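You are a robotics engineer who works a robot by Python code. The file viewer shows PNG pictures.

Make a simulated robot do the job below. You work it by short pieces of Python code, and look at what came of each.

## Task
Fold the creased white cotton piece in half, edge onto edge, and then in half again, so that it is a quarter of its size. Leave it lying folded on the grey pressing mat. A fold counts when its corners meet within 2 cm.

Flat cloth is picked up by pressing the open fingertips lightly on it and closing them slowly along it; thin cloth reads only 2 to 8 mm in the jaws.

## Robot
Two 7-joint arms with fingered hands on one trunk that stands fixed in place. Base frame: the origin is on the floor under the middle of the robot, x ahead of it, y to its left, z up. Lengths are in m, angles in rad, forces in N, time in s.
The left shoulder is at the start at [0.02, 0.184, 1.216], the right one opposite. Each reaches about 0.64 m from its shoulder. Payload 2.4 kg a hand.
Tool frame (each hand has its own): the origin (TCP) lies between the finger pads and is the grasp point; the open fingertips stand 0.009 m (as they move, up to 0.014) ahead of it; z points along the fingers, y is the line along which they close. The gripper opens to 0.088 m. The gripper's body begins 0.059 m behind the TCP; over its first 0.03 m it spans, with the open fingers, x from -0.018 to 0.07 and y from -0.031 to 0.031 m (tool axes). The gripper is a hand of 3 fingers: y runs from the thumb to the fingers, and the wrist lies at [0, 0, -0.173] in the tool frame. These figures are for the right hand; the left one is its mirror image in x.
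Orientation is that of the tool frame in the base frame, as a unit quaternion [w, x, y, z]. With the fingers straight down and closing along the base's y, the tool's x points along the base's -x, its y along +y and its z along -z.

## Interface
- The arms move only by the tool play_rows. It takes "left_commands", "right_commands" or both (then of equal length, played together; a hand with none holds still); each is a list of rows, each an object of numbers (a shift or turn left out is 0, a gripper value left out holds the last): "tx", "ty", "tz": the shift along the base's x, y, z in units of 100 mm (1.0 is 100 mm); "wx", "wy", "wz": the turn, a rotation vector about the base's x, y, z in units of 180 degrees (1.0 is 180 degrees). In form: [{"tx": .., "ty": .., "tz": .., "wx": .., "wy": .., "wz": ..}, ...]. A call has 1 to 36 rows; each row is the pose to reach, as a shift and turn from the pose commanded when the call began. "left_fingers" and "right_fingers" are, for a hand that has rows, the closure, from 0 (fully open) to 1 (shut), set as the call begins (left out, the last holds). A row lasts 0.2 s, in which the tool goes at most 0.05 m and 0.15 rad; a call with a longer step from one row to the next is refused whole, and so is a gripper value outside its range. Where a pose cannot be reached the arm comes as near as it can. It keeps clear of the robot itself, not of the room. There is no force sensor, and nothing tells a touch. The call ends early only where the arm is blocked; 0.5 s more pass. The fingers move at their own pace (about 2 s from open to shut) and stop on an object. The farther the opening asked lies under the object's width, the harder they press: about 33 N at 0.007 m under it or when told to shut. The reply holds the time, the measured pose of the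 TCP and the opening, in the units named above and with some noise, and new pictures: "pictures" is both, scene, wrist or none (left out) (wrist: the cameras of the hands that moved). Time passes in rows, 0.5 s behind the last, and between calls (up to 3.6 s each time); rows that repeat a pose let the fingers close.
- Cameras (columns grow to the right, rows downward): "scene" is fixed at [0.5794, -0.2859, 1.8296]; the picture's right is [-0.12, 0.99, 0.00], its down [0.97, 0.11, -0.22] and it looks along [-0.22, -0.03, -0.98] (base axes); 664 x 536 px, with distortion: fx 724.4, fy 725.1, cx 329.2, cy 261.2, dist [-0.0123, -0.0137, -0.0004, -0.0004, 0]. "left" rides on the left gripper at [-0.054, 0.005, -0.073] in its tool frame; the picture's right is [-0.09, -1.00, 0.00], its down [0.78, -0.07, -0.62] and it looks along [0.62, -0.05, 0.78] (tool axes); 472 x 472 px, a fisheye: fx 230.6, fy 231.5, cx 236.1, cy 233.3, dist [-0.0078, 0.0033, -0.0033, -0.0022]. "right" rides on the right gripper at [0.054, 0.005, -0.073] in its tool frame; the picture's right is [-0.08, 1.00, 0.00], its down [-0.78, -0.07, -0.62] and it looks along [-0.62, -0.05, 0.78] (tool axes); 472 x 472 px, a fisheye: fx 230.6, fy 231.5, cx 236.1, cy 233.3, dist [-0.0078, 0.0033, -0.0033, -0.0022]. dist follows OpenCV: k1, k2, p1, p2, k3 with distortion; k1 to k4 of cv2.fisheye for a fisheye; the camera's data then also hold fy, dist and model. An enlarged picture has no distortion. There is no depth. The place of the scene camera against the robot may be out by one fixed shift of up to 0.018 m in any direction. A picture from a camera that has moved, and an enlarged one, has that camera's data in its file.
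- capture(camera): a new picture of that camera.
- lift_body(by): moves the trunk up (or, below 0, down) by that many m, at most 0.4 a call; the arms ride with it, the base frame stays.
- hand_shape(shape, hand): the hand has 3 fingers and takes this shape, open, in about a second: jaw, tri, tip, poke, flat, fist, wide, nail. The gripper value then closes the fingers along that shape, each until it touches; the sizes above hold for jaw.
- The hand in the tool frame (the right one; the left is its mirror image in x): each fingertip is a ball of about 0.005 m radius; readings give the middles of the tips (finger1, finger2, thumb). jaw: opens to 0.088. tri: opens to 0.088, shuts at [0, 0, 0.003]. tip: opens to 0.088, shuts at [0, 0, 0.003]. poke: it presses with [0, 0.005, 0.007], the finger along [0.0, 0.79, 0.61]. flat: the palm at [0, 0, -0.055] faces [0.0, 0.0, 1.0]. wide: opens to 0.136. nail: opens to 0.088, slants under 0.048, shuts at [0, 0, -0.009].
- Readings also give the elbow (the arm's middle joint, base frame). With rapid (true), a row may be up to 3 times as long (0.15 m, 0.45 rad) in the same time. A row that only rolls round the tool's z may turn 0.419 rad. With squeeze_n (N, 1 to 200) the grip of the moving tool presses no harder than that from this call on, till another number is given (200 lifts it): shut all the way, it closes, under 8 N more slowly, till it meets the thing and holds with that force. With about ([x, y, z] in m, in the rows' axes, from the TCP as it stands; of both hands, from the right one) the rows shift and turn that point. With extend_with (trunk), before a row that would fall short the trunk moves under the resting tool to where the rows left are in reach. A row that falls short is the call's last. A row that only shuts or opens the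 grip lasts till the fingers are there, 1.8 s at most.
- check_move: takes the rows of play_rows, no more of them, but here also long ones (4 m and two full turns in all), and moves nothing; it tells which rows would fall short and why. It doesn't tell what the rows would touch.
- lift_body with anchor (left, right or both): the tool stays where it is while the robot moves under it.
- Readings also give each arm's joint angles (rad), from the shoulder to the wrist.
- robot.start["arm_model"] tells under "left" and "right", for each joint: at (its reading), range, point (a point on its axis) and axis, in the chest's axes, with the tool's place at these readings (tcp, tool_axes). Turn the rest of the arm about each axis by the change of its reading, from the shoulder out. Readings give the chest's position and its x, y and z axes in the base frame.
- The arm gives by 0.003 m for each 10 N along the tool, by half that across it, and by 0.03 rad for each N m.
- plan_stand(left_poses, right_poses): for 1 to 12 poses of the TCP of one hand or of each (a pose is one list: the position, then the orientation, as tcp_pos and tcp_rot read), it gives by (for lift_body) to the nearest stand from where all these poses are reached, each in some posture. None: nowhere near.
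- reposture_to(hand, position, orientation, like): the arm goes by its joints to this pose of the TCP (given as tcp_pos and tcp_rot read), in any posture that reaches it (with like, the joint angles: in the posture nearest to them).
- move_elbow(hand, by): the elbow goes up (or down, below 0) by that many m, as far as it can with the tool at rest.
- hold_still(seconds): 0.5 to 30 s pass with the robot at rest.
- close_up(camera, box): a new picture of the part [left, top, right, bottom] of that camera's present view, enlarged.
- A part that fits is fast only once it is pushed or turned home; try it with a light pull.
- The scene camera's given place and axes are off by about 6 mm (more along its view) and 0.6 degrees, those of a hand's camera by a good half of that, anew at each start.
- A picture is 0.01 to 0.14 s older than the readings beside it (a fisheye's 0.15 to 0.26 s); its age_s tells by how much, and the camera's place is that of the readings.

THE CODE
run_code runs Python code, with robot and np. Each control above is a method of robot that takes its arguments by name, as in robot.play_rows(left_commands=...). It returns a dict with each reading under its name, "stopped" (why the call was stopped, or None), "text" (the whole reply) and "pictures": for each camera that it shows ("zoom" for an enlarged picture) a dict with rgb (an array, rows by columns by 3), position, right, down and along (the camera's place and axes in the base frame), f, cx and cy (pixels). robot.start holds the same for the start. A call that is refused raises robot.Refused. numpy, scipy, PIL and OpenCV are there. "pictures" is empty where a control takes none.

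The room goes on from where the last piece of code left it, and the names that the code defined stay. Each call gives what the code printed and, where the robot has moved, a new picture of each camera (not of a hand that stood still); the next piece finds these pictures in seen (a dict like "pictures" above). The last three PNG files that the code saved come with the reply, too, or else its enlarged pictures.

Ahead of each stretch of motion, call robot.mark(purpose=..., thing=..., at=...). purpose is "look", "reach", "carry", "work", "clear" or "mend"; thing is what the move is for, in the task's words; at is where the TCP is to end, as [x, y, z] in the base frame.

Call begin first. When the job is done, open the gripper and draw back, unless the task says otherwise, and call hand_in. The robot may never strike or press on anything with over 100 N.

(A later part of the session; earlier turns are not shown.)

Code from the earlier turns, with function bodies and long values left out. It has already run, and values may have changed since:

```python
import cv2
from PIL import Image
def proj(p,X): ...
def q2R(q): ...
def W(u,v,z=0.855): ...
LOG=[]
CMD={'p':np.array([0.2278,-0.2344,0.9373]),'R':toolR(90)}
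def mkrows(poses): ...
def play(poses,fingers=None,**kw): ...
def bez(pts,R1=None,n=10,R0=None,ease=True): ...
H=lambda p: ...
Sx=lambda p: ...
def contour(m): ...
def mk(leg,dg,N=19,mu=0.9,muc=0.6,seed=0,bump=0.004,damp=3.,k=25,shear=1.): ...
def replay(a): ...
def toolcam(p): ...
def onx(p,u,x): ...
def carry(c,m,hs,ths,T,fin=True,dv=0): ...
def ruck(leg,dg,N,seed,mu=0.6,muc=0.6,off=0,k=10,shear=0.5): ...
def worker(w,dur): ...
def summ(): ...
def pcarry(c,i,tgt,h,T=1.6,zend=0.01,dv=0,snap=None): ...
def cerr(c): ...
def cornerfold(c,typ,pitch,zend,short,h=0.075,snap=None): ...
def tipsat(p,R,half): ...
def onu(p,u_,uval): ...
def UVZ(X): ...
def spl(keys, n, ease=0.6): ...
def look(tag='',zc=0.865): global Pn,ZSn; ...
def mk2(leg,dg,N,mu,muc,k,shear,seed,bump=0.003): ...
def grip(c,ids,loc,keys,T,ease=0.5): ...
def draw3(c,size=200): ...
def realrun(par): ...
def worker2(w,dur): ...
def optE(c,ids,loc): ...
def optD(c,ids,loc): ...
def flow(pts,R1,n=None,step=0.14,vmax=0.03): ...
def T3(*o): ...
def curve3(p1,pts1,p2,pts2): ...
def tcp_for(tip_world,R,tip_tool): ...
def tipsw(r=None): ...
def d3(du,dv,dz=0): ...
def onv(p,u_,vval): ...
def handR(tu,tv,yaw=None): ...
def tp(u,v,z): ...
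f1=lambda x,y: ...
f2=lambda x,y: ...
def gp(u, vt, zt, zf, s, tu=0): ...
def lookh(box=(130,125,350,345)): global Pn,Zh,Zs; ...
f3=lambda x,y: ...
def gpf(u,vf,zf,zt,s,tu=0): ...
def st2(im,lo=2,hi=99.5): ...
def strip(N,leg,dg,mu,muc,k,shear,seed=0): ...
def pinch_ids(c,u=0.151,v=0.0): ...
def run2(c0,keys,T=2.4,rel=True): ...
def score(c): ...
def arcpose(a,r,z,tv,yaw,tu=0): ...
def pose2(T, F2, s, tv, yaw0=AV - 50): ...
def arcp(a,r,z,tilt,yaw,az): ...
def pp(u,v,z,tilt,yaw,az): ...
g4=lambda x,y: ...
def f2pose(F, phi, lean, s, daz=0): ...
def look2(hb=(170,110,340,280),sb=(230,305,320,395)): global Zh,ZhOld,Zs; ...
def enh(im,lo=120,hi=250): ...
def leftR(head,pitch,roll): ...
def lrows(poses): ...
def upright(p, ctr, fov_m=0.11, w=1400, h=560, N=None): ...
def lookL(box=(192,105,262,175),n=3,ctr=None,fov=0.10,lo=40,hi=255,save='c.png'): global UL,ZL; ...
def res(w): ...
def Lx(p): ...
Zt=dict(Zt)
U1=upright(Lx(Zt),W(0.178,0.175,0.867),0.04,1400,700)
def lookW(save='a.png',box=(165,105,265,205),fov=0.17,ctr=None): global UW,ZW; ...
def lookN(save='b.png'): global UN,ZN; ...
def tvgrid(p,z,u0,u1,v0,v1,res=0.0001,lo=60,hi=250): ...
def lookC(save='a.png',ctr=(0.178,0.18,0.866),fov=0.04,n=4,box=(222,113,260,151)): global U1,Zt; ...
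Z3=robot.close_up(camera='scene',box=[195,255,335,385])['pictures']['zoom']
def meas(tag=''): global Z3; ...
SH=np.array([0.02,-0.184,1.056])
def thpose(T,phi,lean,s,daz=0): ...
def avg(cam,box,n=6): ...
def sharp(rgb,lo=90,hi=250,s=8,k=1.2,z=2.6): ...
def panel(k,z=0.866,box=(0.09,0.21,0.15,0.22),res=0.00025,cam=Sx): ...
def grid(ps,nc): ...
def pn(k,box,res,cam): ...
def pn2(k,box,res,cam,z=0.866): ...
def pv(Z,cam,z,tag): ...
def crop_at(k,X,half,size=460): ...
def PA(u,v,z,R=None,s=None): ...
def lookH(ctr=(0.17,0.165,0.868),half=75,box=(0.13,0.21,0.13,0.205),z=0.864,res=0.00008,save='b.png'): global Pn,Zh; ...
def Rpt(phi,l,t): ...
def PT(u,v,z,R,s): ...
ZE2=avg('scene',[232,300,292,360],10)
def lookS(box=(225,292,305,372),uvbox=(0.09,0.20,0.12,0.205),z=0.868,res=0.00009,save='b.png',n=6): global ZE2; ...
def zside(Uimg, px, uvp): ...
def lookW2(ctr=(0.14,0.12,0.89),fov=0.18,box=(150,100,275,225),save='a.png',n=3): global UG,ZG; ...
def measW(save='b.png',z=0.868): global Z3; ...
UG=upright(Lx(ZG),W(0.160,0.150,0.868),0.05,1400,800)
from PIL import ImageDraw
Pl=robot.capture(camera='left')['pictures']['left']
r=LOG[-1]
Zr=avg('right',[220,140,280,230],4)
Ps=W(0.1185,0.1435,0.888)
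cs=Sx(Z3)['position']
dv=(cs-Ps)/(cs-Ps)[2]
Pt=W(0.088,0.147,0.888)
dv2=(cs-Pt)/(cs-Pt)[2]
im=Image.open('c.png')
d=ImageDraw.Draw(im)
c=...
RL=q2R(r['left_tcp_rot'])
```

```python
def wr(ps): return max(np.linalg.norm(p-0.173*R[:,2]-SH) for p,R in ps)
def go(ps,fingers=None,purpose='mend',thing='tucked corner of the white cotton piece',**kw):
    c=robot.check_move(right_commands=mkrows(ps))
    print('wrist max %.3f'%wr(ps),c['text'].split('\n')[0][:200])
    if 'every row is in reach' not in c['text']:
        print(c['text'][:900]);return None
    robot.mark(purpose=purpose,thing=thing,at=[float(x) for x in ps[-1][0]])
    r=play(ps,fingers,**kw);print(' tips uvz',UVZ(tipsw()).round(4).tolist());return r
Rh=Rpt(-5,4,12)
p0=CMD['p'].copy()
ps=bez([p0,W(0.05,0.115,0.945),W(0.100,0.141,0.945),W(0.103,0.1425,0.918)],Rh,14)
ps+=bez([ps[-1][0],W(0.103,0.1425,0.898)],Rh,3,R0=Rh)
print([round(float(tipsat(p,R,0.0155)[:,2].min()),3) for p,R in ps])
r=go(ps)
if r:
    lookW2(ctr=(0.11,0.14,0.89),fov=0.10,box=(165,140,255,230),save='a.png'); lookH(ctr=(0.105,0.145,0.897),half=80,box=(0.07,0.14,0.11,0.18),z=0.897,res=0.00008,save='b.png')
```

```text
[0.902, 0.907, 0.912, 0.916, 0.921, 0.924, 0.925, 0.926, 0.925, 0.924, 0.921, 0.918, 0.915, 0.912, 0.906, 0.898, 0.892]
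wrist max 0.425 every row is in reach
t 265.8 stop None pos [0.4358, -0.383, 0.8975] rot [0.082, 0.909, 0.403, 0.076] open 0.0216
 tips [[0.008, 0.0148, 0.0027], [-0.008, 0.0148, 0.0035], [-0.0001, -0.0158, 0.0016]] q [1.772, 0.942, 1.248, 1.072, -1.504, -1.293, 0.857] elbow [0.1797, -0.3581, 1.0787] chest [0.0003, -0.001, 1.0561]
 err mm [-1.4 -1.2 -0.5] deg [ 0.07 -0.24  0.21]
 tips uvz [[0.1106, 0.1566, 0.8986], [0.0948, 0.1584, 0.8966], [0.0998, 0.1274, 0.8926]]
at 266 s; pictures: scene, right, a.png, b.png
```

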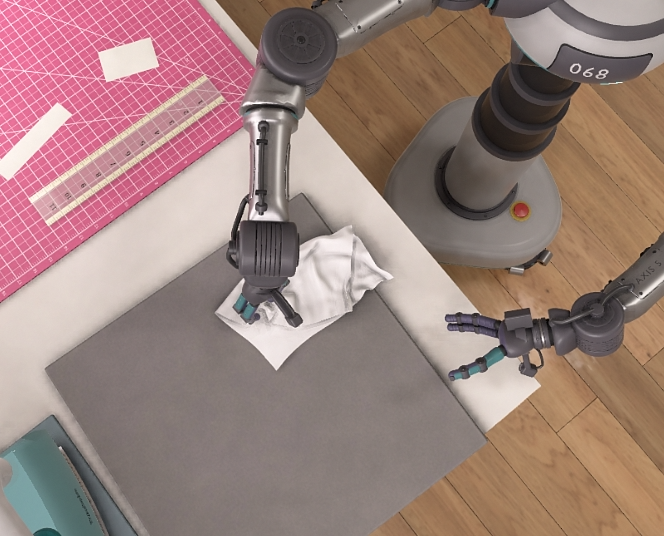

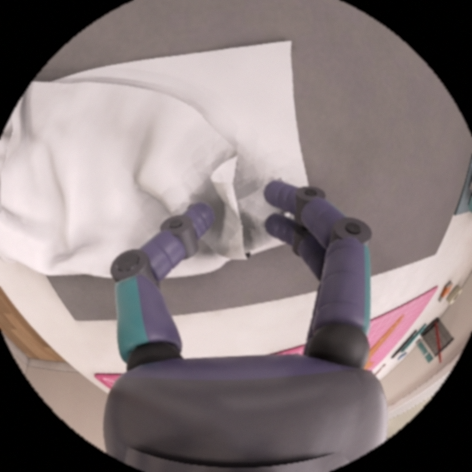

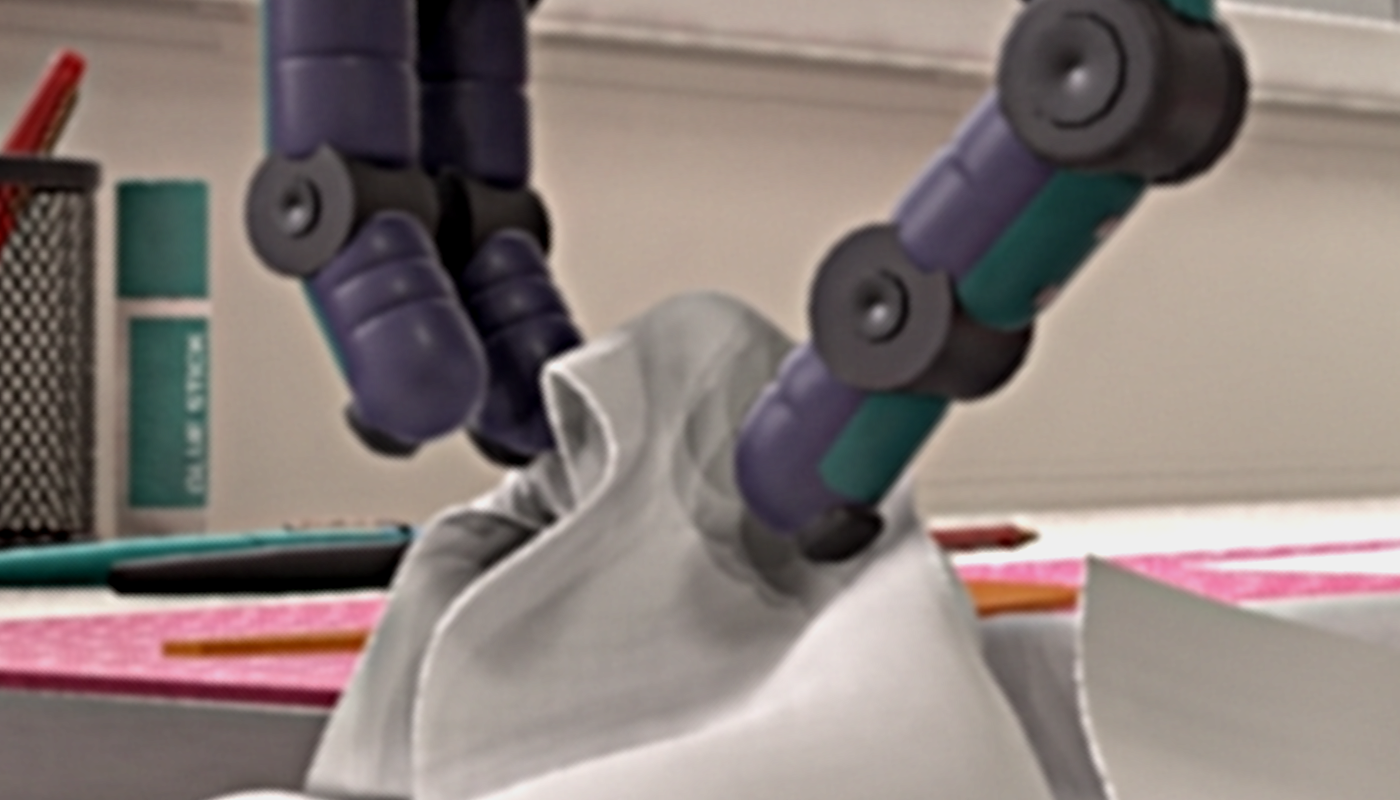

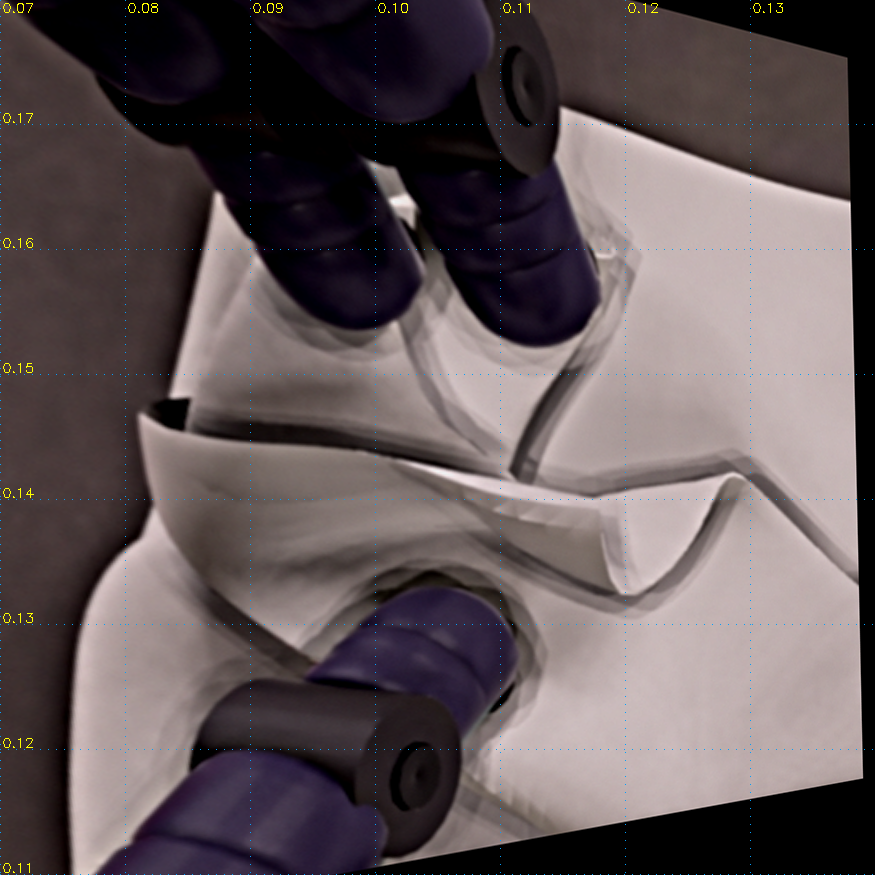

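```python
p=W(0.103,0.142,0.896)
r=go([(p,Rh)]*5,1.0,squeeze_n=8)
lookW2(ctr=(0.11,0.14,0.89),fov=0.10,box=(165,140,255,230),save='a.png'); lookH(ctr=(0.105,0.145,0.897),half=80,box=(0.07,0.14,0.11,0.18),z=0.897,res=0.00008,save='b.png')
```

```text
wrist max 0.424 every row is in reach
t 267.4 stop None pos [0.4378, -0.382, 0.8953] rot [0.082, 0.908, 0.403, 0.076] open 0.0003
 tips [[0.0077, 0.0033, 0.005], [-0.0082, 0.0024, 0.0046], [0.0005, -0.0042, 0.0044]] q [1.766, 0.941, 1.246, 1.068, -1.503, -1.286, 0.857] elbow [0.1785, -0.3622, 1.0793] chest [0.0003, -0.0009, 1.0561]
 err mm [ 0.9 -0.6 -0.7] deg [ 0.06 -0.25  0.26]
 tips uvz [[0.1117, 0.1465, 0.8917], [0.0958, 0.1472, 0.8907], [0.1038, 0.1398, 0.8902]]
at 267 s; pictures: scene, right, a.png, b.png
```

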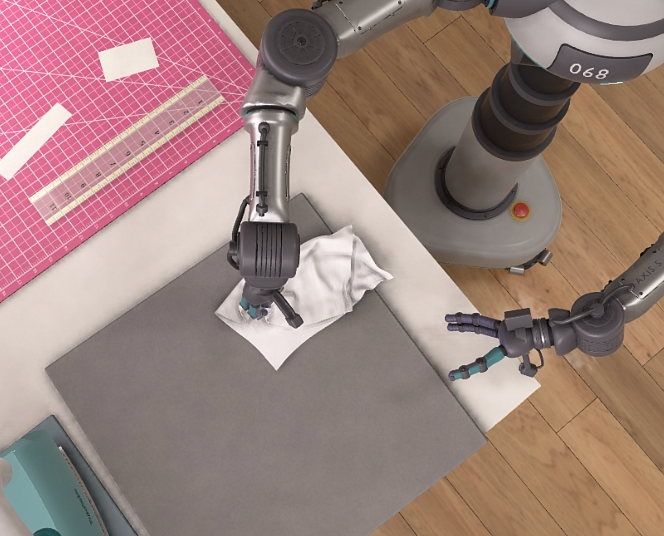

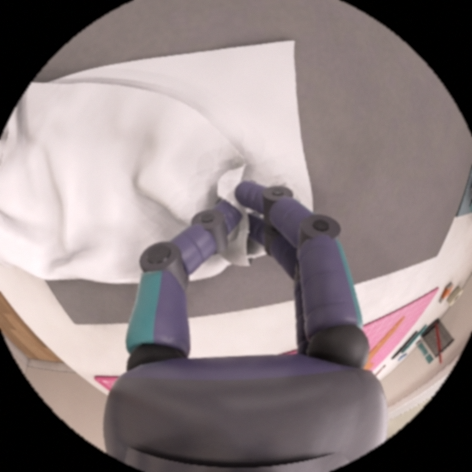

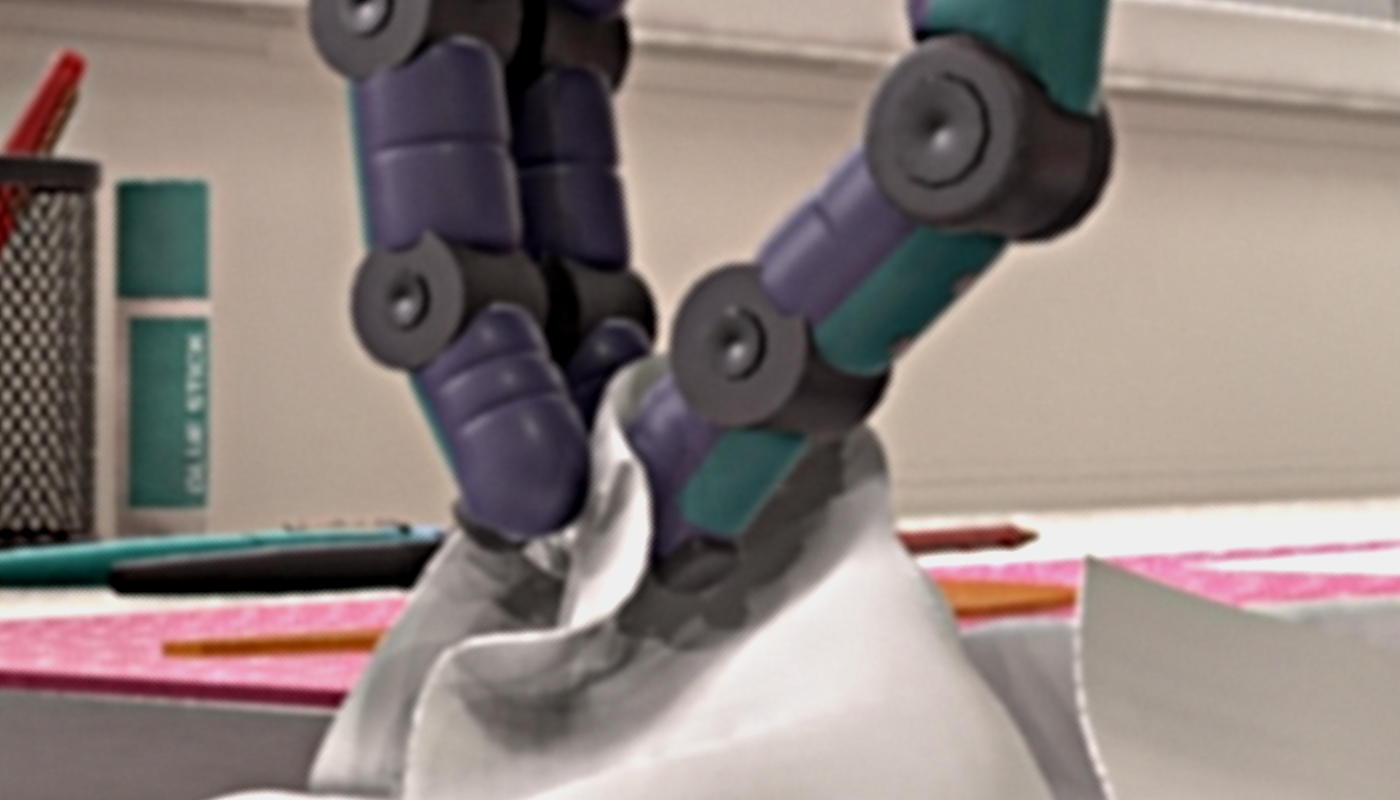

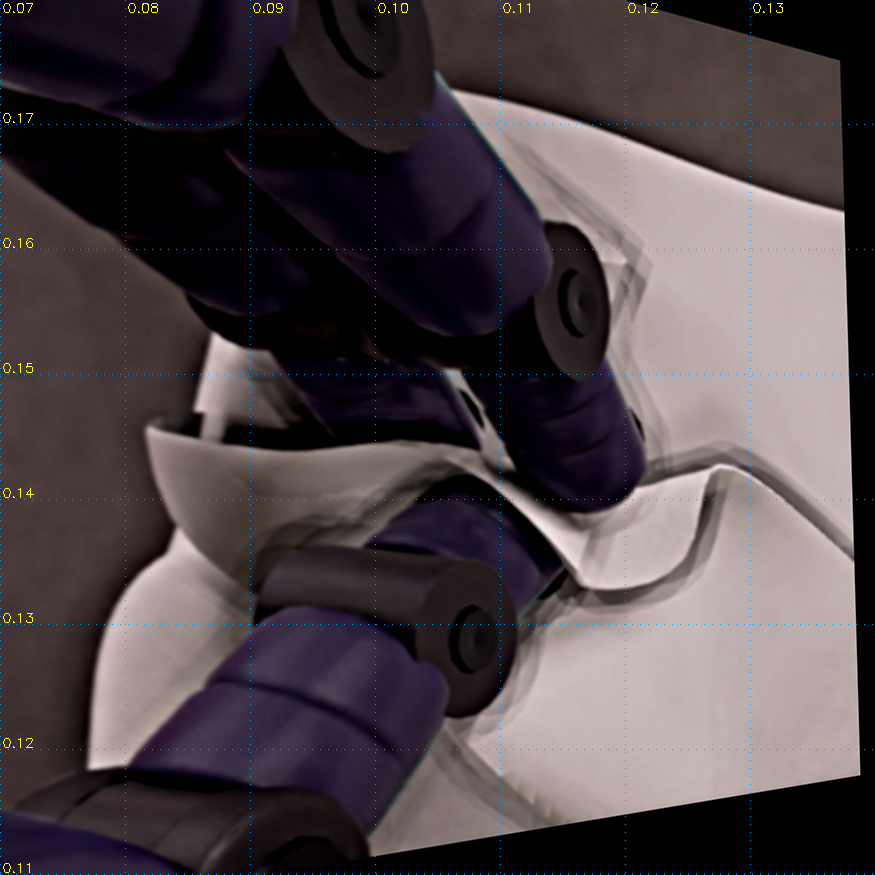

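```python
R1=Rpt(-8,14,12)
ps=bez([CMD['p'],W(0.15,0.14,0.888),W(0.195,0.130,0.880)],R1,10)
r=go(ps)
def measX(save='b.png',z=0.868,box=(-0.01,0.26,-0.04,0.24)):
    global Z3
    Z3=avg('scene',[170,190,430,420],3);q=dict(Z3);q['rgb']=sharp(Z3['rgb'],50,270,6,0.8,1)
    Image.fromarray(tvgrid(Sx(q),z,*box,res=0.00025,lo=0,hi=255)).save(save)
if r: measX(); lookW2(ctr=(0.16,0.13,0.88),fov=0.18,box=(140,100,280,240),save='a.png')
```

```text
wrist max 0.445 every row is in reach
t 269.8 stop None pos [0.4991, -0.3099, 0.8807] rot [0.044, 0.888, 0.432, 0.152] open 0.0003
 tips [[0.0077, 0.0033, 0.005], [-0.0082, 0.0024, 0.0046], [0.0007, -0.0042, 0.004]] q [1.642, 0.672, 1.311, 0.78, -1.349, -1.143, 0.747] elbow [0.2243, -0.3139, 1.0644] chest [0.0004, -0.0008, 1.0561]
 err mm [2.1 0.8 0.7] deg [-0.27  0.11  0.16]
 tips uvz [[0.2062, 0.1334, 0.8784], [0.1908, 0.1355, 0.8749], [0.1982, 0.1273, 0.8762]]
at 272 s; pictures: scene, right, b.png, a.png
```

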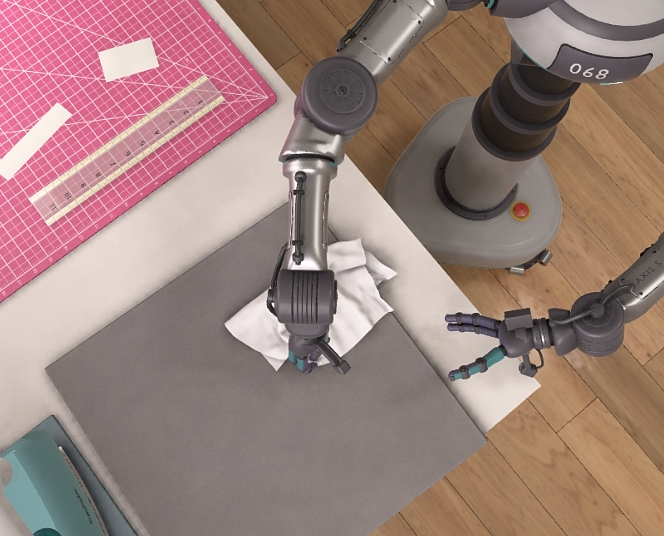

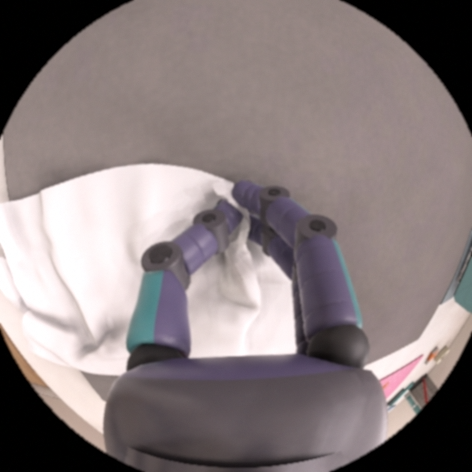

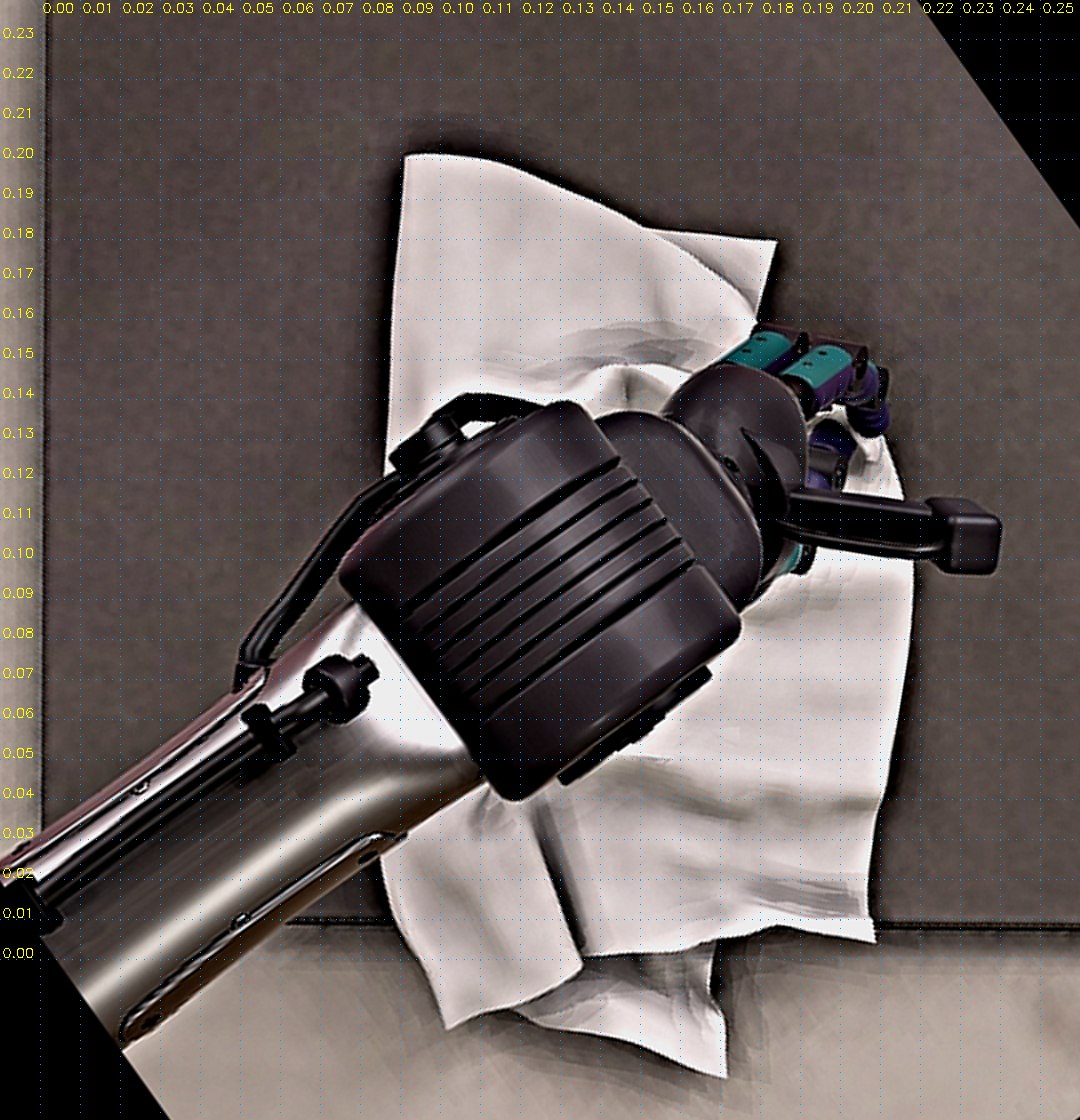

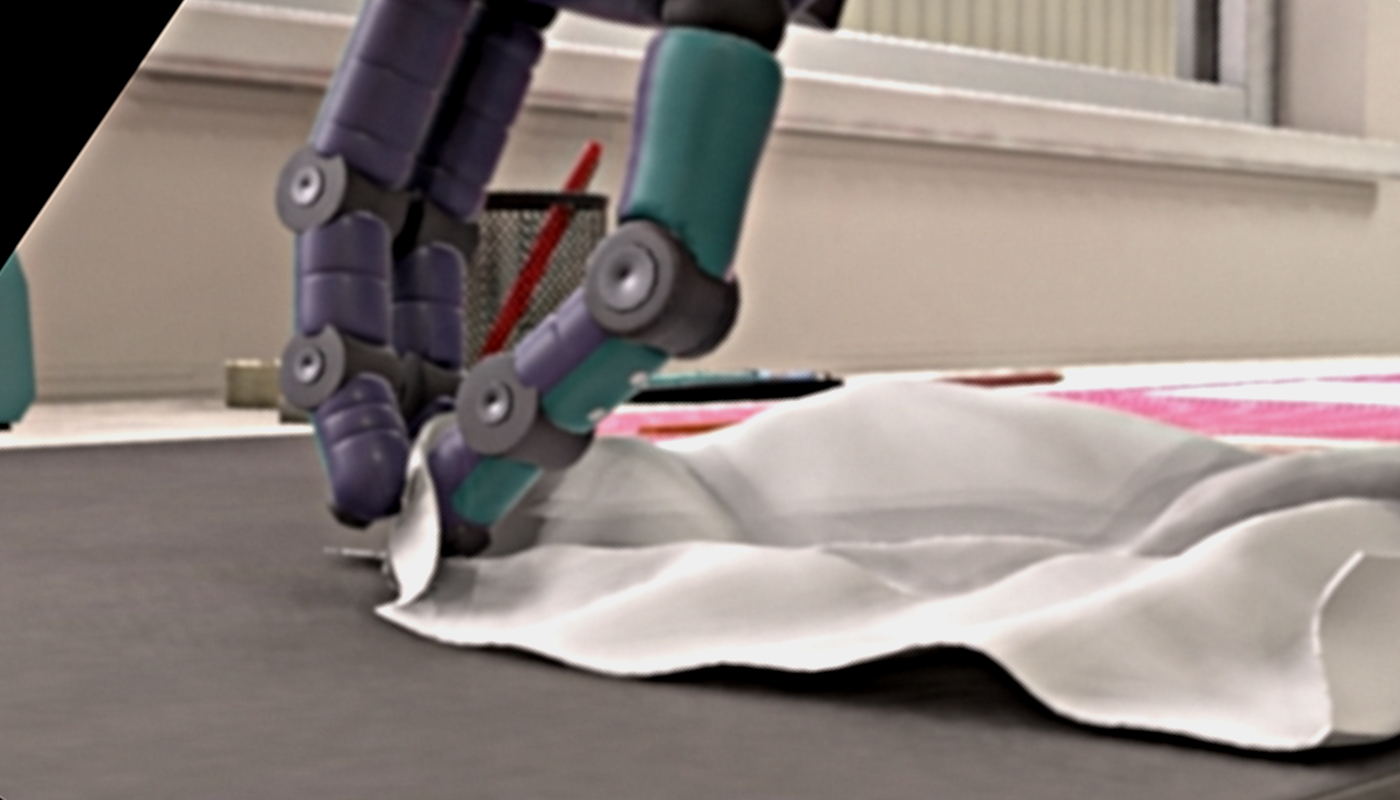

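```python
R1=Rpt(-52,8,16)
ps=bez([CMD['p'],W(0.195,0.133,0.893)],R1,7)
r=go(ps)
def side(ctr,fov=0.06,save='a.png',n=5,lo=40,hi=270):
    global U1,Zt
    Pl=robot.capture(camera='left')['pictures']['left']
    c=proj(Lx(Pl),W(*ctr))[0];dist=np.linalg.norm(W(*ctr)-Pl['position']);h=int(fov/dist*231*0.62)+2
    Zt=avg('left',(c[0]-h,c[1]-h,c[0]+h,c[1]+h),n)
    U1=upright(Lx(Zt),W(*ctr),fov,1400,800)
    im=U1['rgb'].astype(float);im=im+0.9*(im-cv2.GaussianBlur(im,(0,0),12))
    Image.fromarray(enh(np.clip(im,0,255),lo,hi)).save(save)
if r: side((0.19,0.135,0.876),0.08); measX()
```

```text
wrist max 0.461 every row is in reach
t 273.8 stop None pos [0.4985, -0.3129, 0.8927] rot [0.043, 0.665, 0.731, 0.15] open 0.0003
 tips [[0.0083, 0.0023, 0.005], [-0.0082, 0.0024, 0.0046], [0.0, -0.0024, 0.0038]] q [1.614, 0.546, 1.381, 0.424, -1.199, -1.293, -0.255] elbow [0.2386, -0.2866, 1.0607] chest [0.0005, -0.0008, 1.0561]
 err mm [-0.5  0.  -0.3] deg [ 0.16 -0.02  0.1 ]
 tips uvz [[0.2027, 0.1276, 0.8897], [0.1931, 0.1409, 0.8879], [0.194, 0.1314, 0.8884]]
at 274 s; pictures: scene, right, a.png, b.png
```

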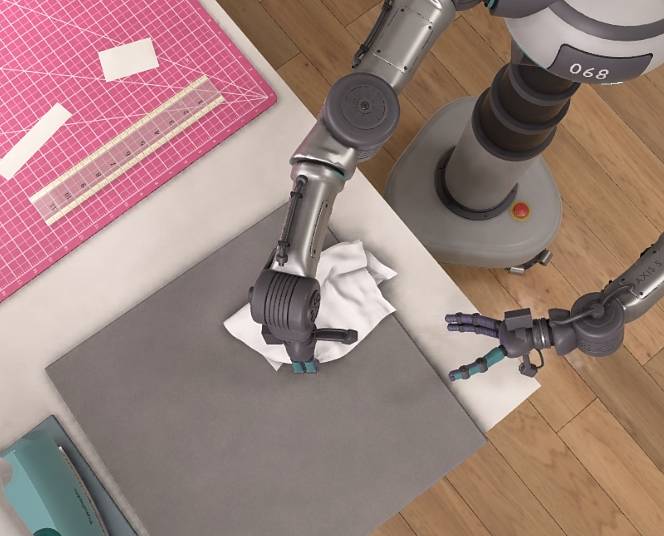

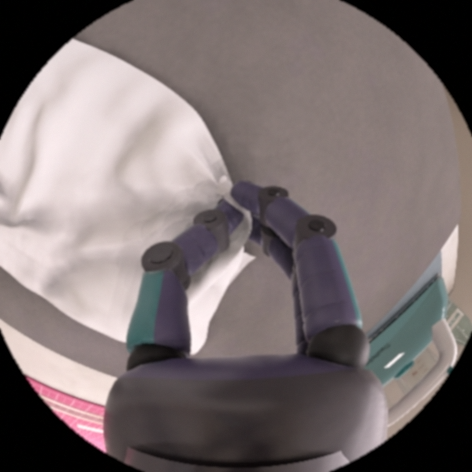

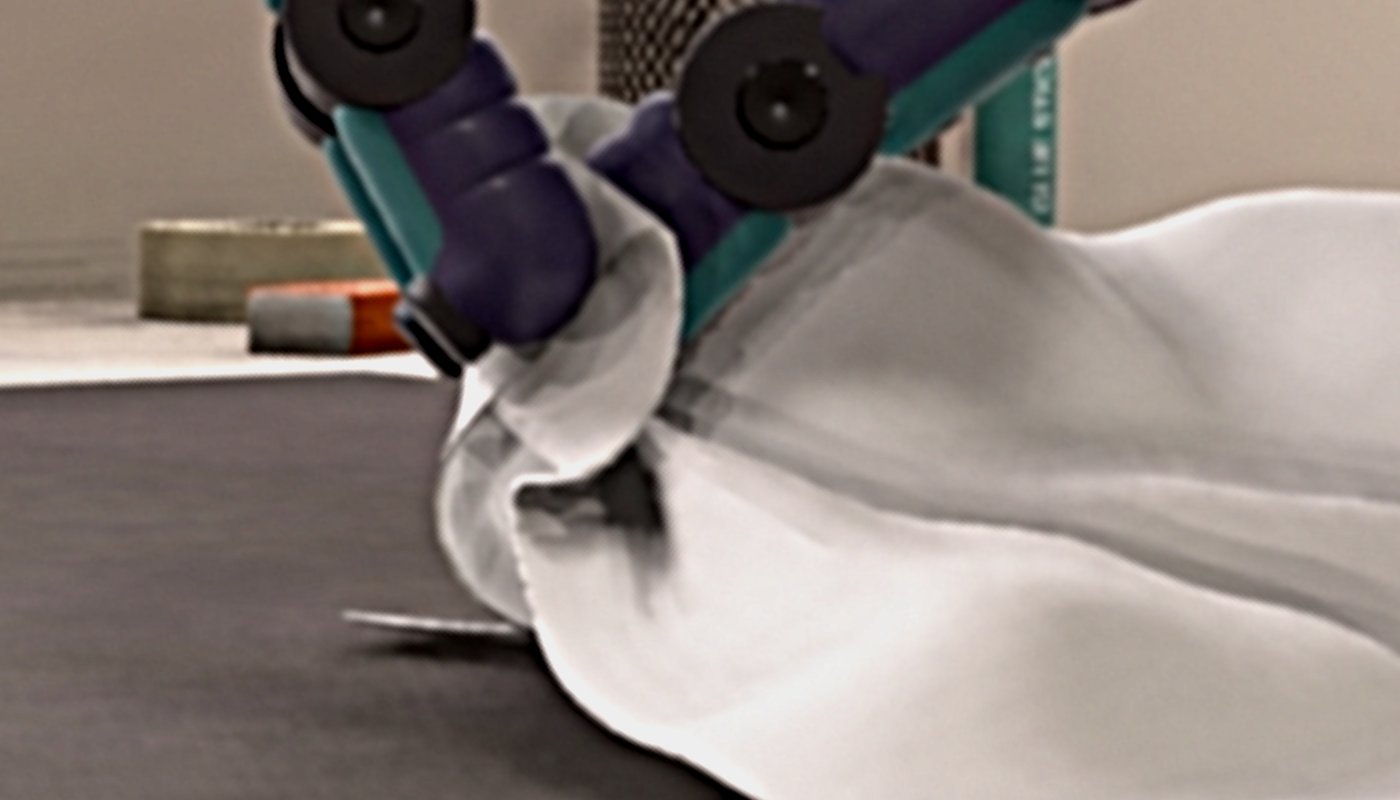

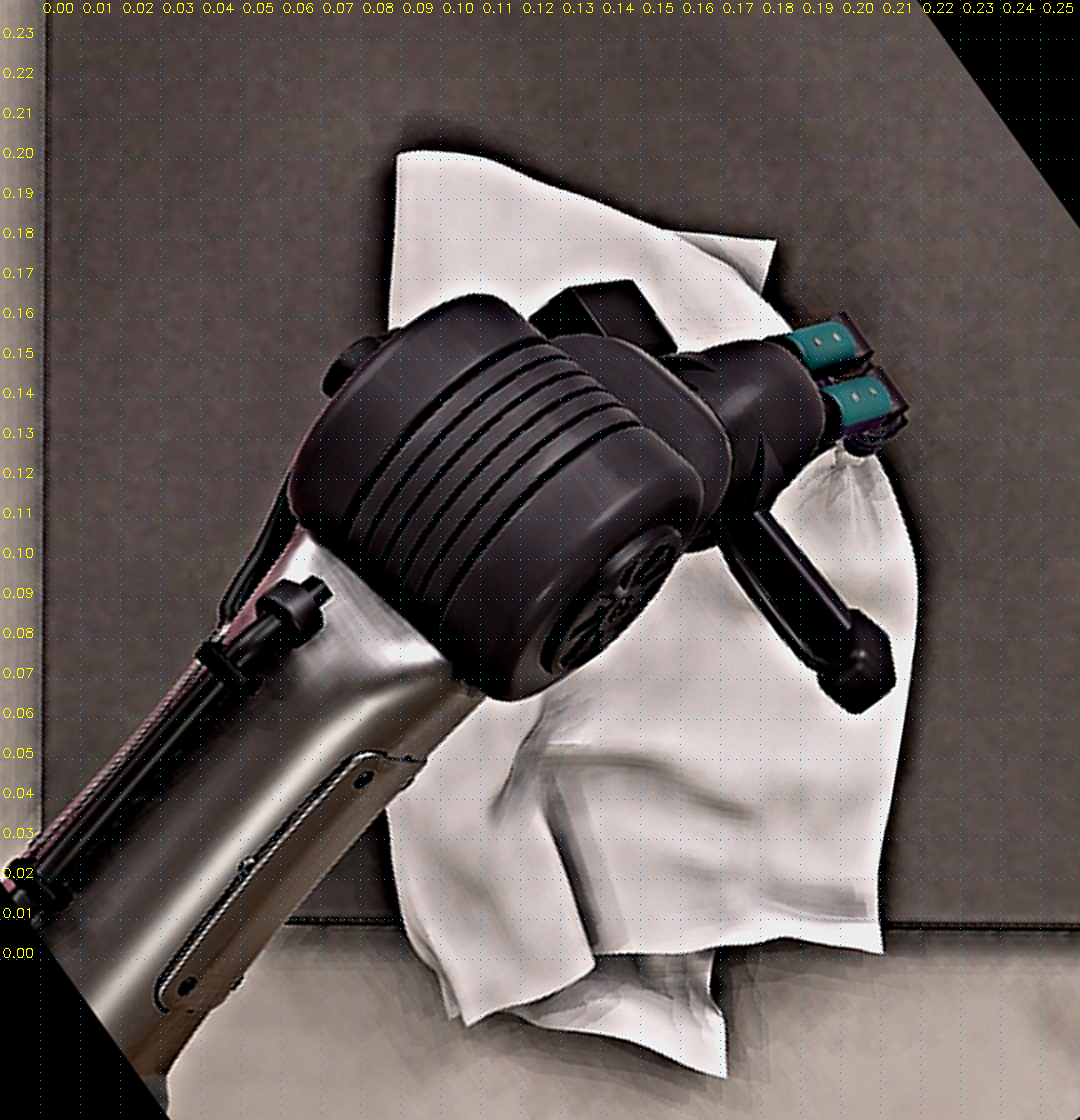

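```python
Ra=Rpt(-85,-4,18);Rb=Rpt(-120,-15,28)
ps=bez([CMD['p'],W(0.16,0.14,0.925),W(0.10,0.148,0.945),W(0.055,0.152,0.936)],Ra,11,ease=False)
ps+=bez([ps[-1][0],W(0.02,0.155,0.928),W(-0.002,0.156,0.905),W(-0.008,0.156,0.890)],Rb,9,R0=Ra,ease=False)
r=go(ps)
if r: measX(box=(-0.05,0.22,-0.04,0.24)); side((0.05,0.13,0.88),0.2)
```

```text
wrist max 0.458 every row is in reach
t 278.3 stop None pos [0.3654, -0.4652, 0.89] rot [0.163, 0.177, 0.946, 0.218] open 0.0003
 tips [[0.0076, 0.002, 0.004], [-0.0082, 0.0024, 0.0046], [0.0, -0.0024, 0.0038]] q [1.566, 1.299, 1.471, 0.853, -0.974, -1.306, -1.74] elbow [0.1096, -0.4094, 1.0539] chest [0.0003, -0.001, 1.0563]
 err mm [1.3 1.1 0. ] deg [-0.02 -0.16  0.33]
 tips uvz [[-0.0055, 0.1483, 0.8858], [0.0011, 0.1623, 0.8891], [-0.0061, 0.1571, 0.8856]]
at 278 s; pictures: scene, right, b.png, a.png
```

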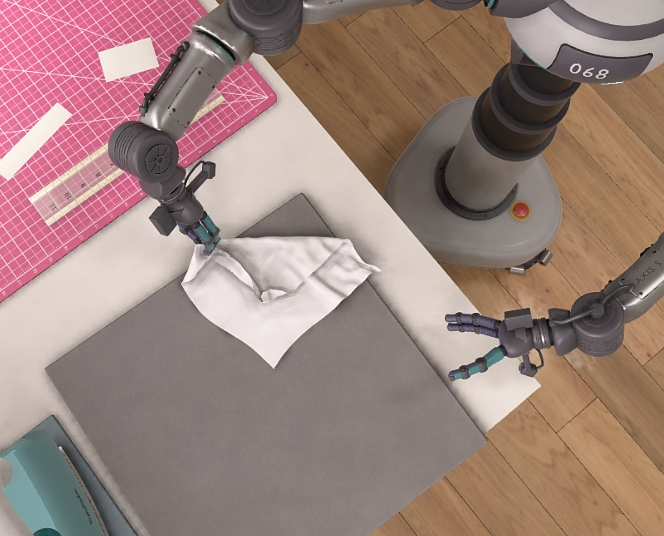

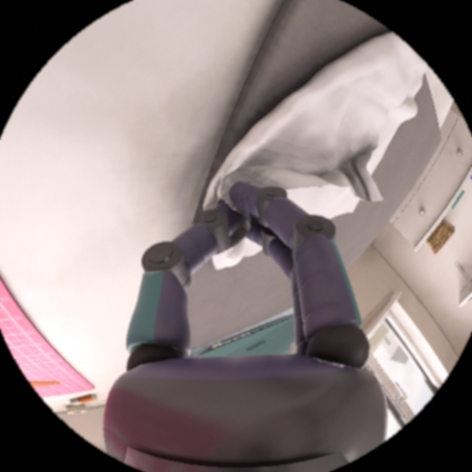

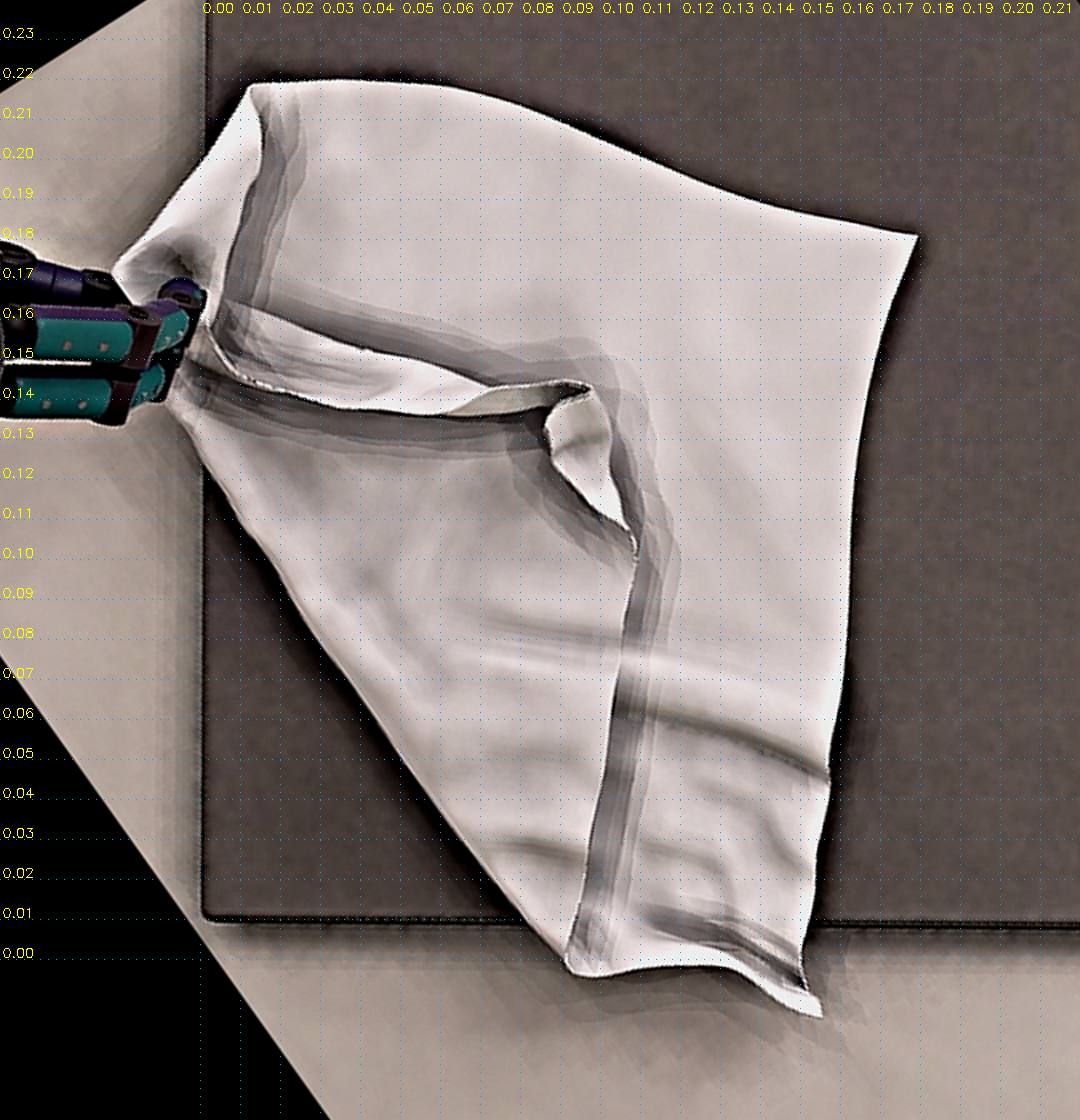

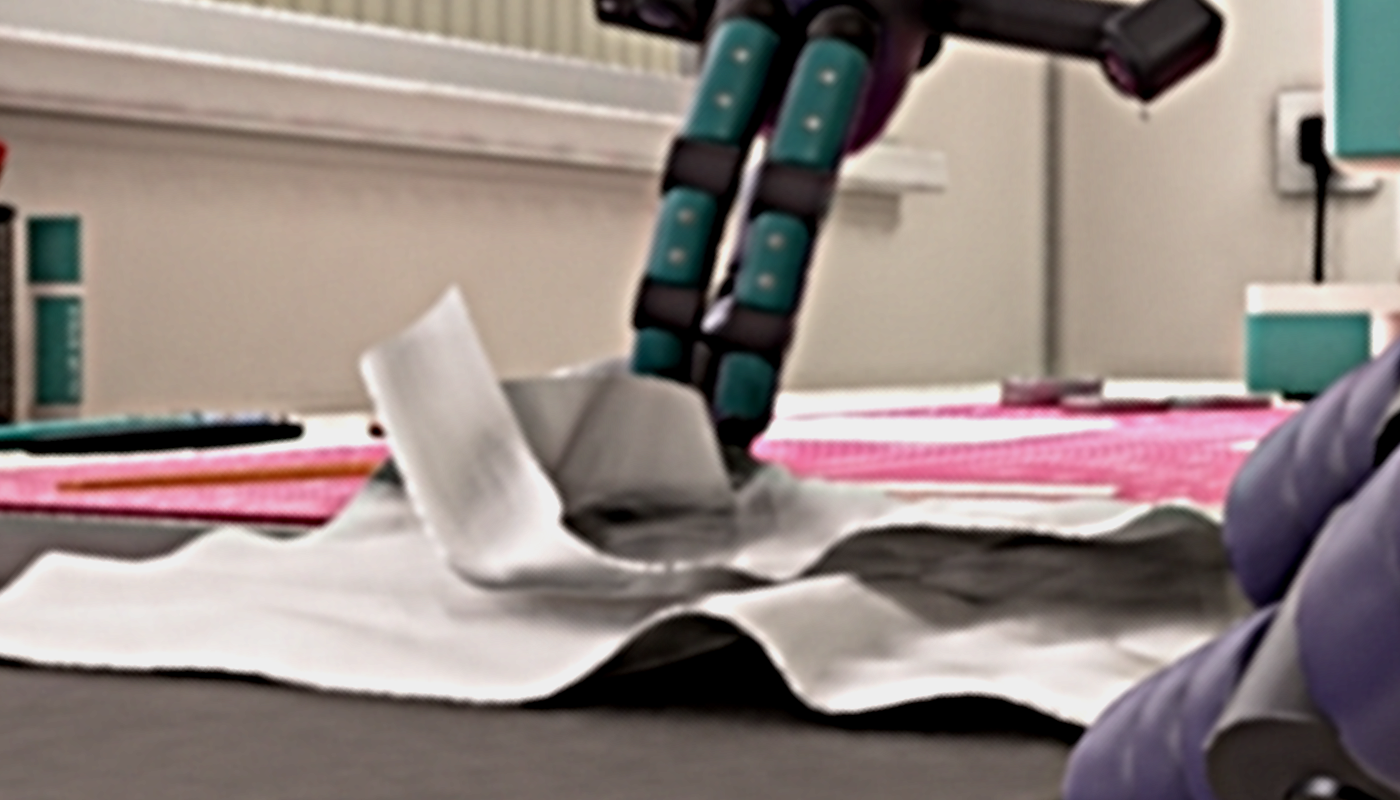

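```python
Ps=robot.capture(camera='scene')['pictures']['scene']
def top(ctr,half=0.05,z=None,save='b.png',n=6,res=None):
    global ZE2
    z=ctr[2] if z is None else z
    c=proj(Sx(Ps),W(*ctr))[0];h=int(half*1.42/0.97*725*0.92)
    ZE2=avg('scene',(c[0]-h,c[1]-h,c[0]+h,c[1]+h),n);q=dict(ZE2);q['rgb']=sharp(ZE2['rgb'],60,270,8,1.0,1)
    Image.fromarray(tvgrid(Sx(q),z,ctr[0]-half,ctr[0]+half,ctr[1]-half,ctr[1]+half,res=res or half/500,lo=0,hi=255)).save(save)
top((0.01,0.175,0.885),0.05); top((0.085,0.13,0.885),0.04,save='a.png')
Z=avg('right',[170,120,320,290],4);Image.fromarray(sharp(Z['rgb'],20,240,8,0.8,1)).resize((1000,1130),Image.BICUBIC).save('c.png')
```

```text
at 278 s; pictures: b.png, a.png, c.png
```

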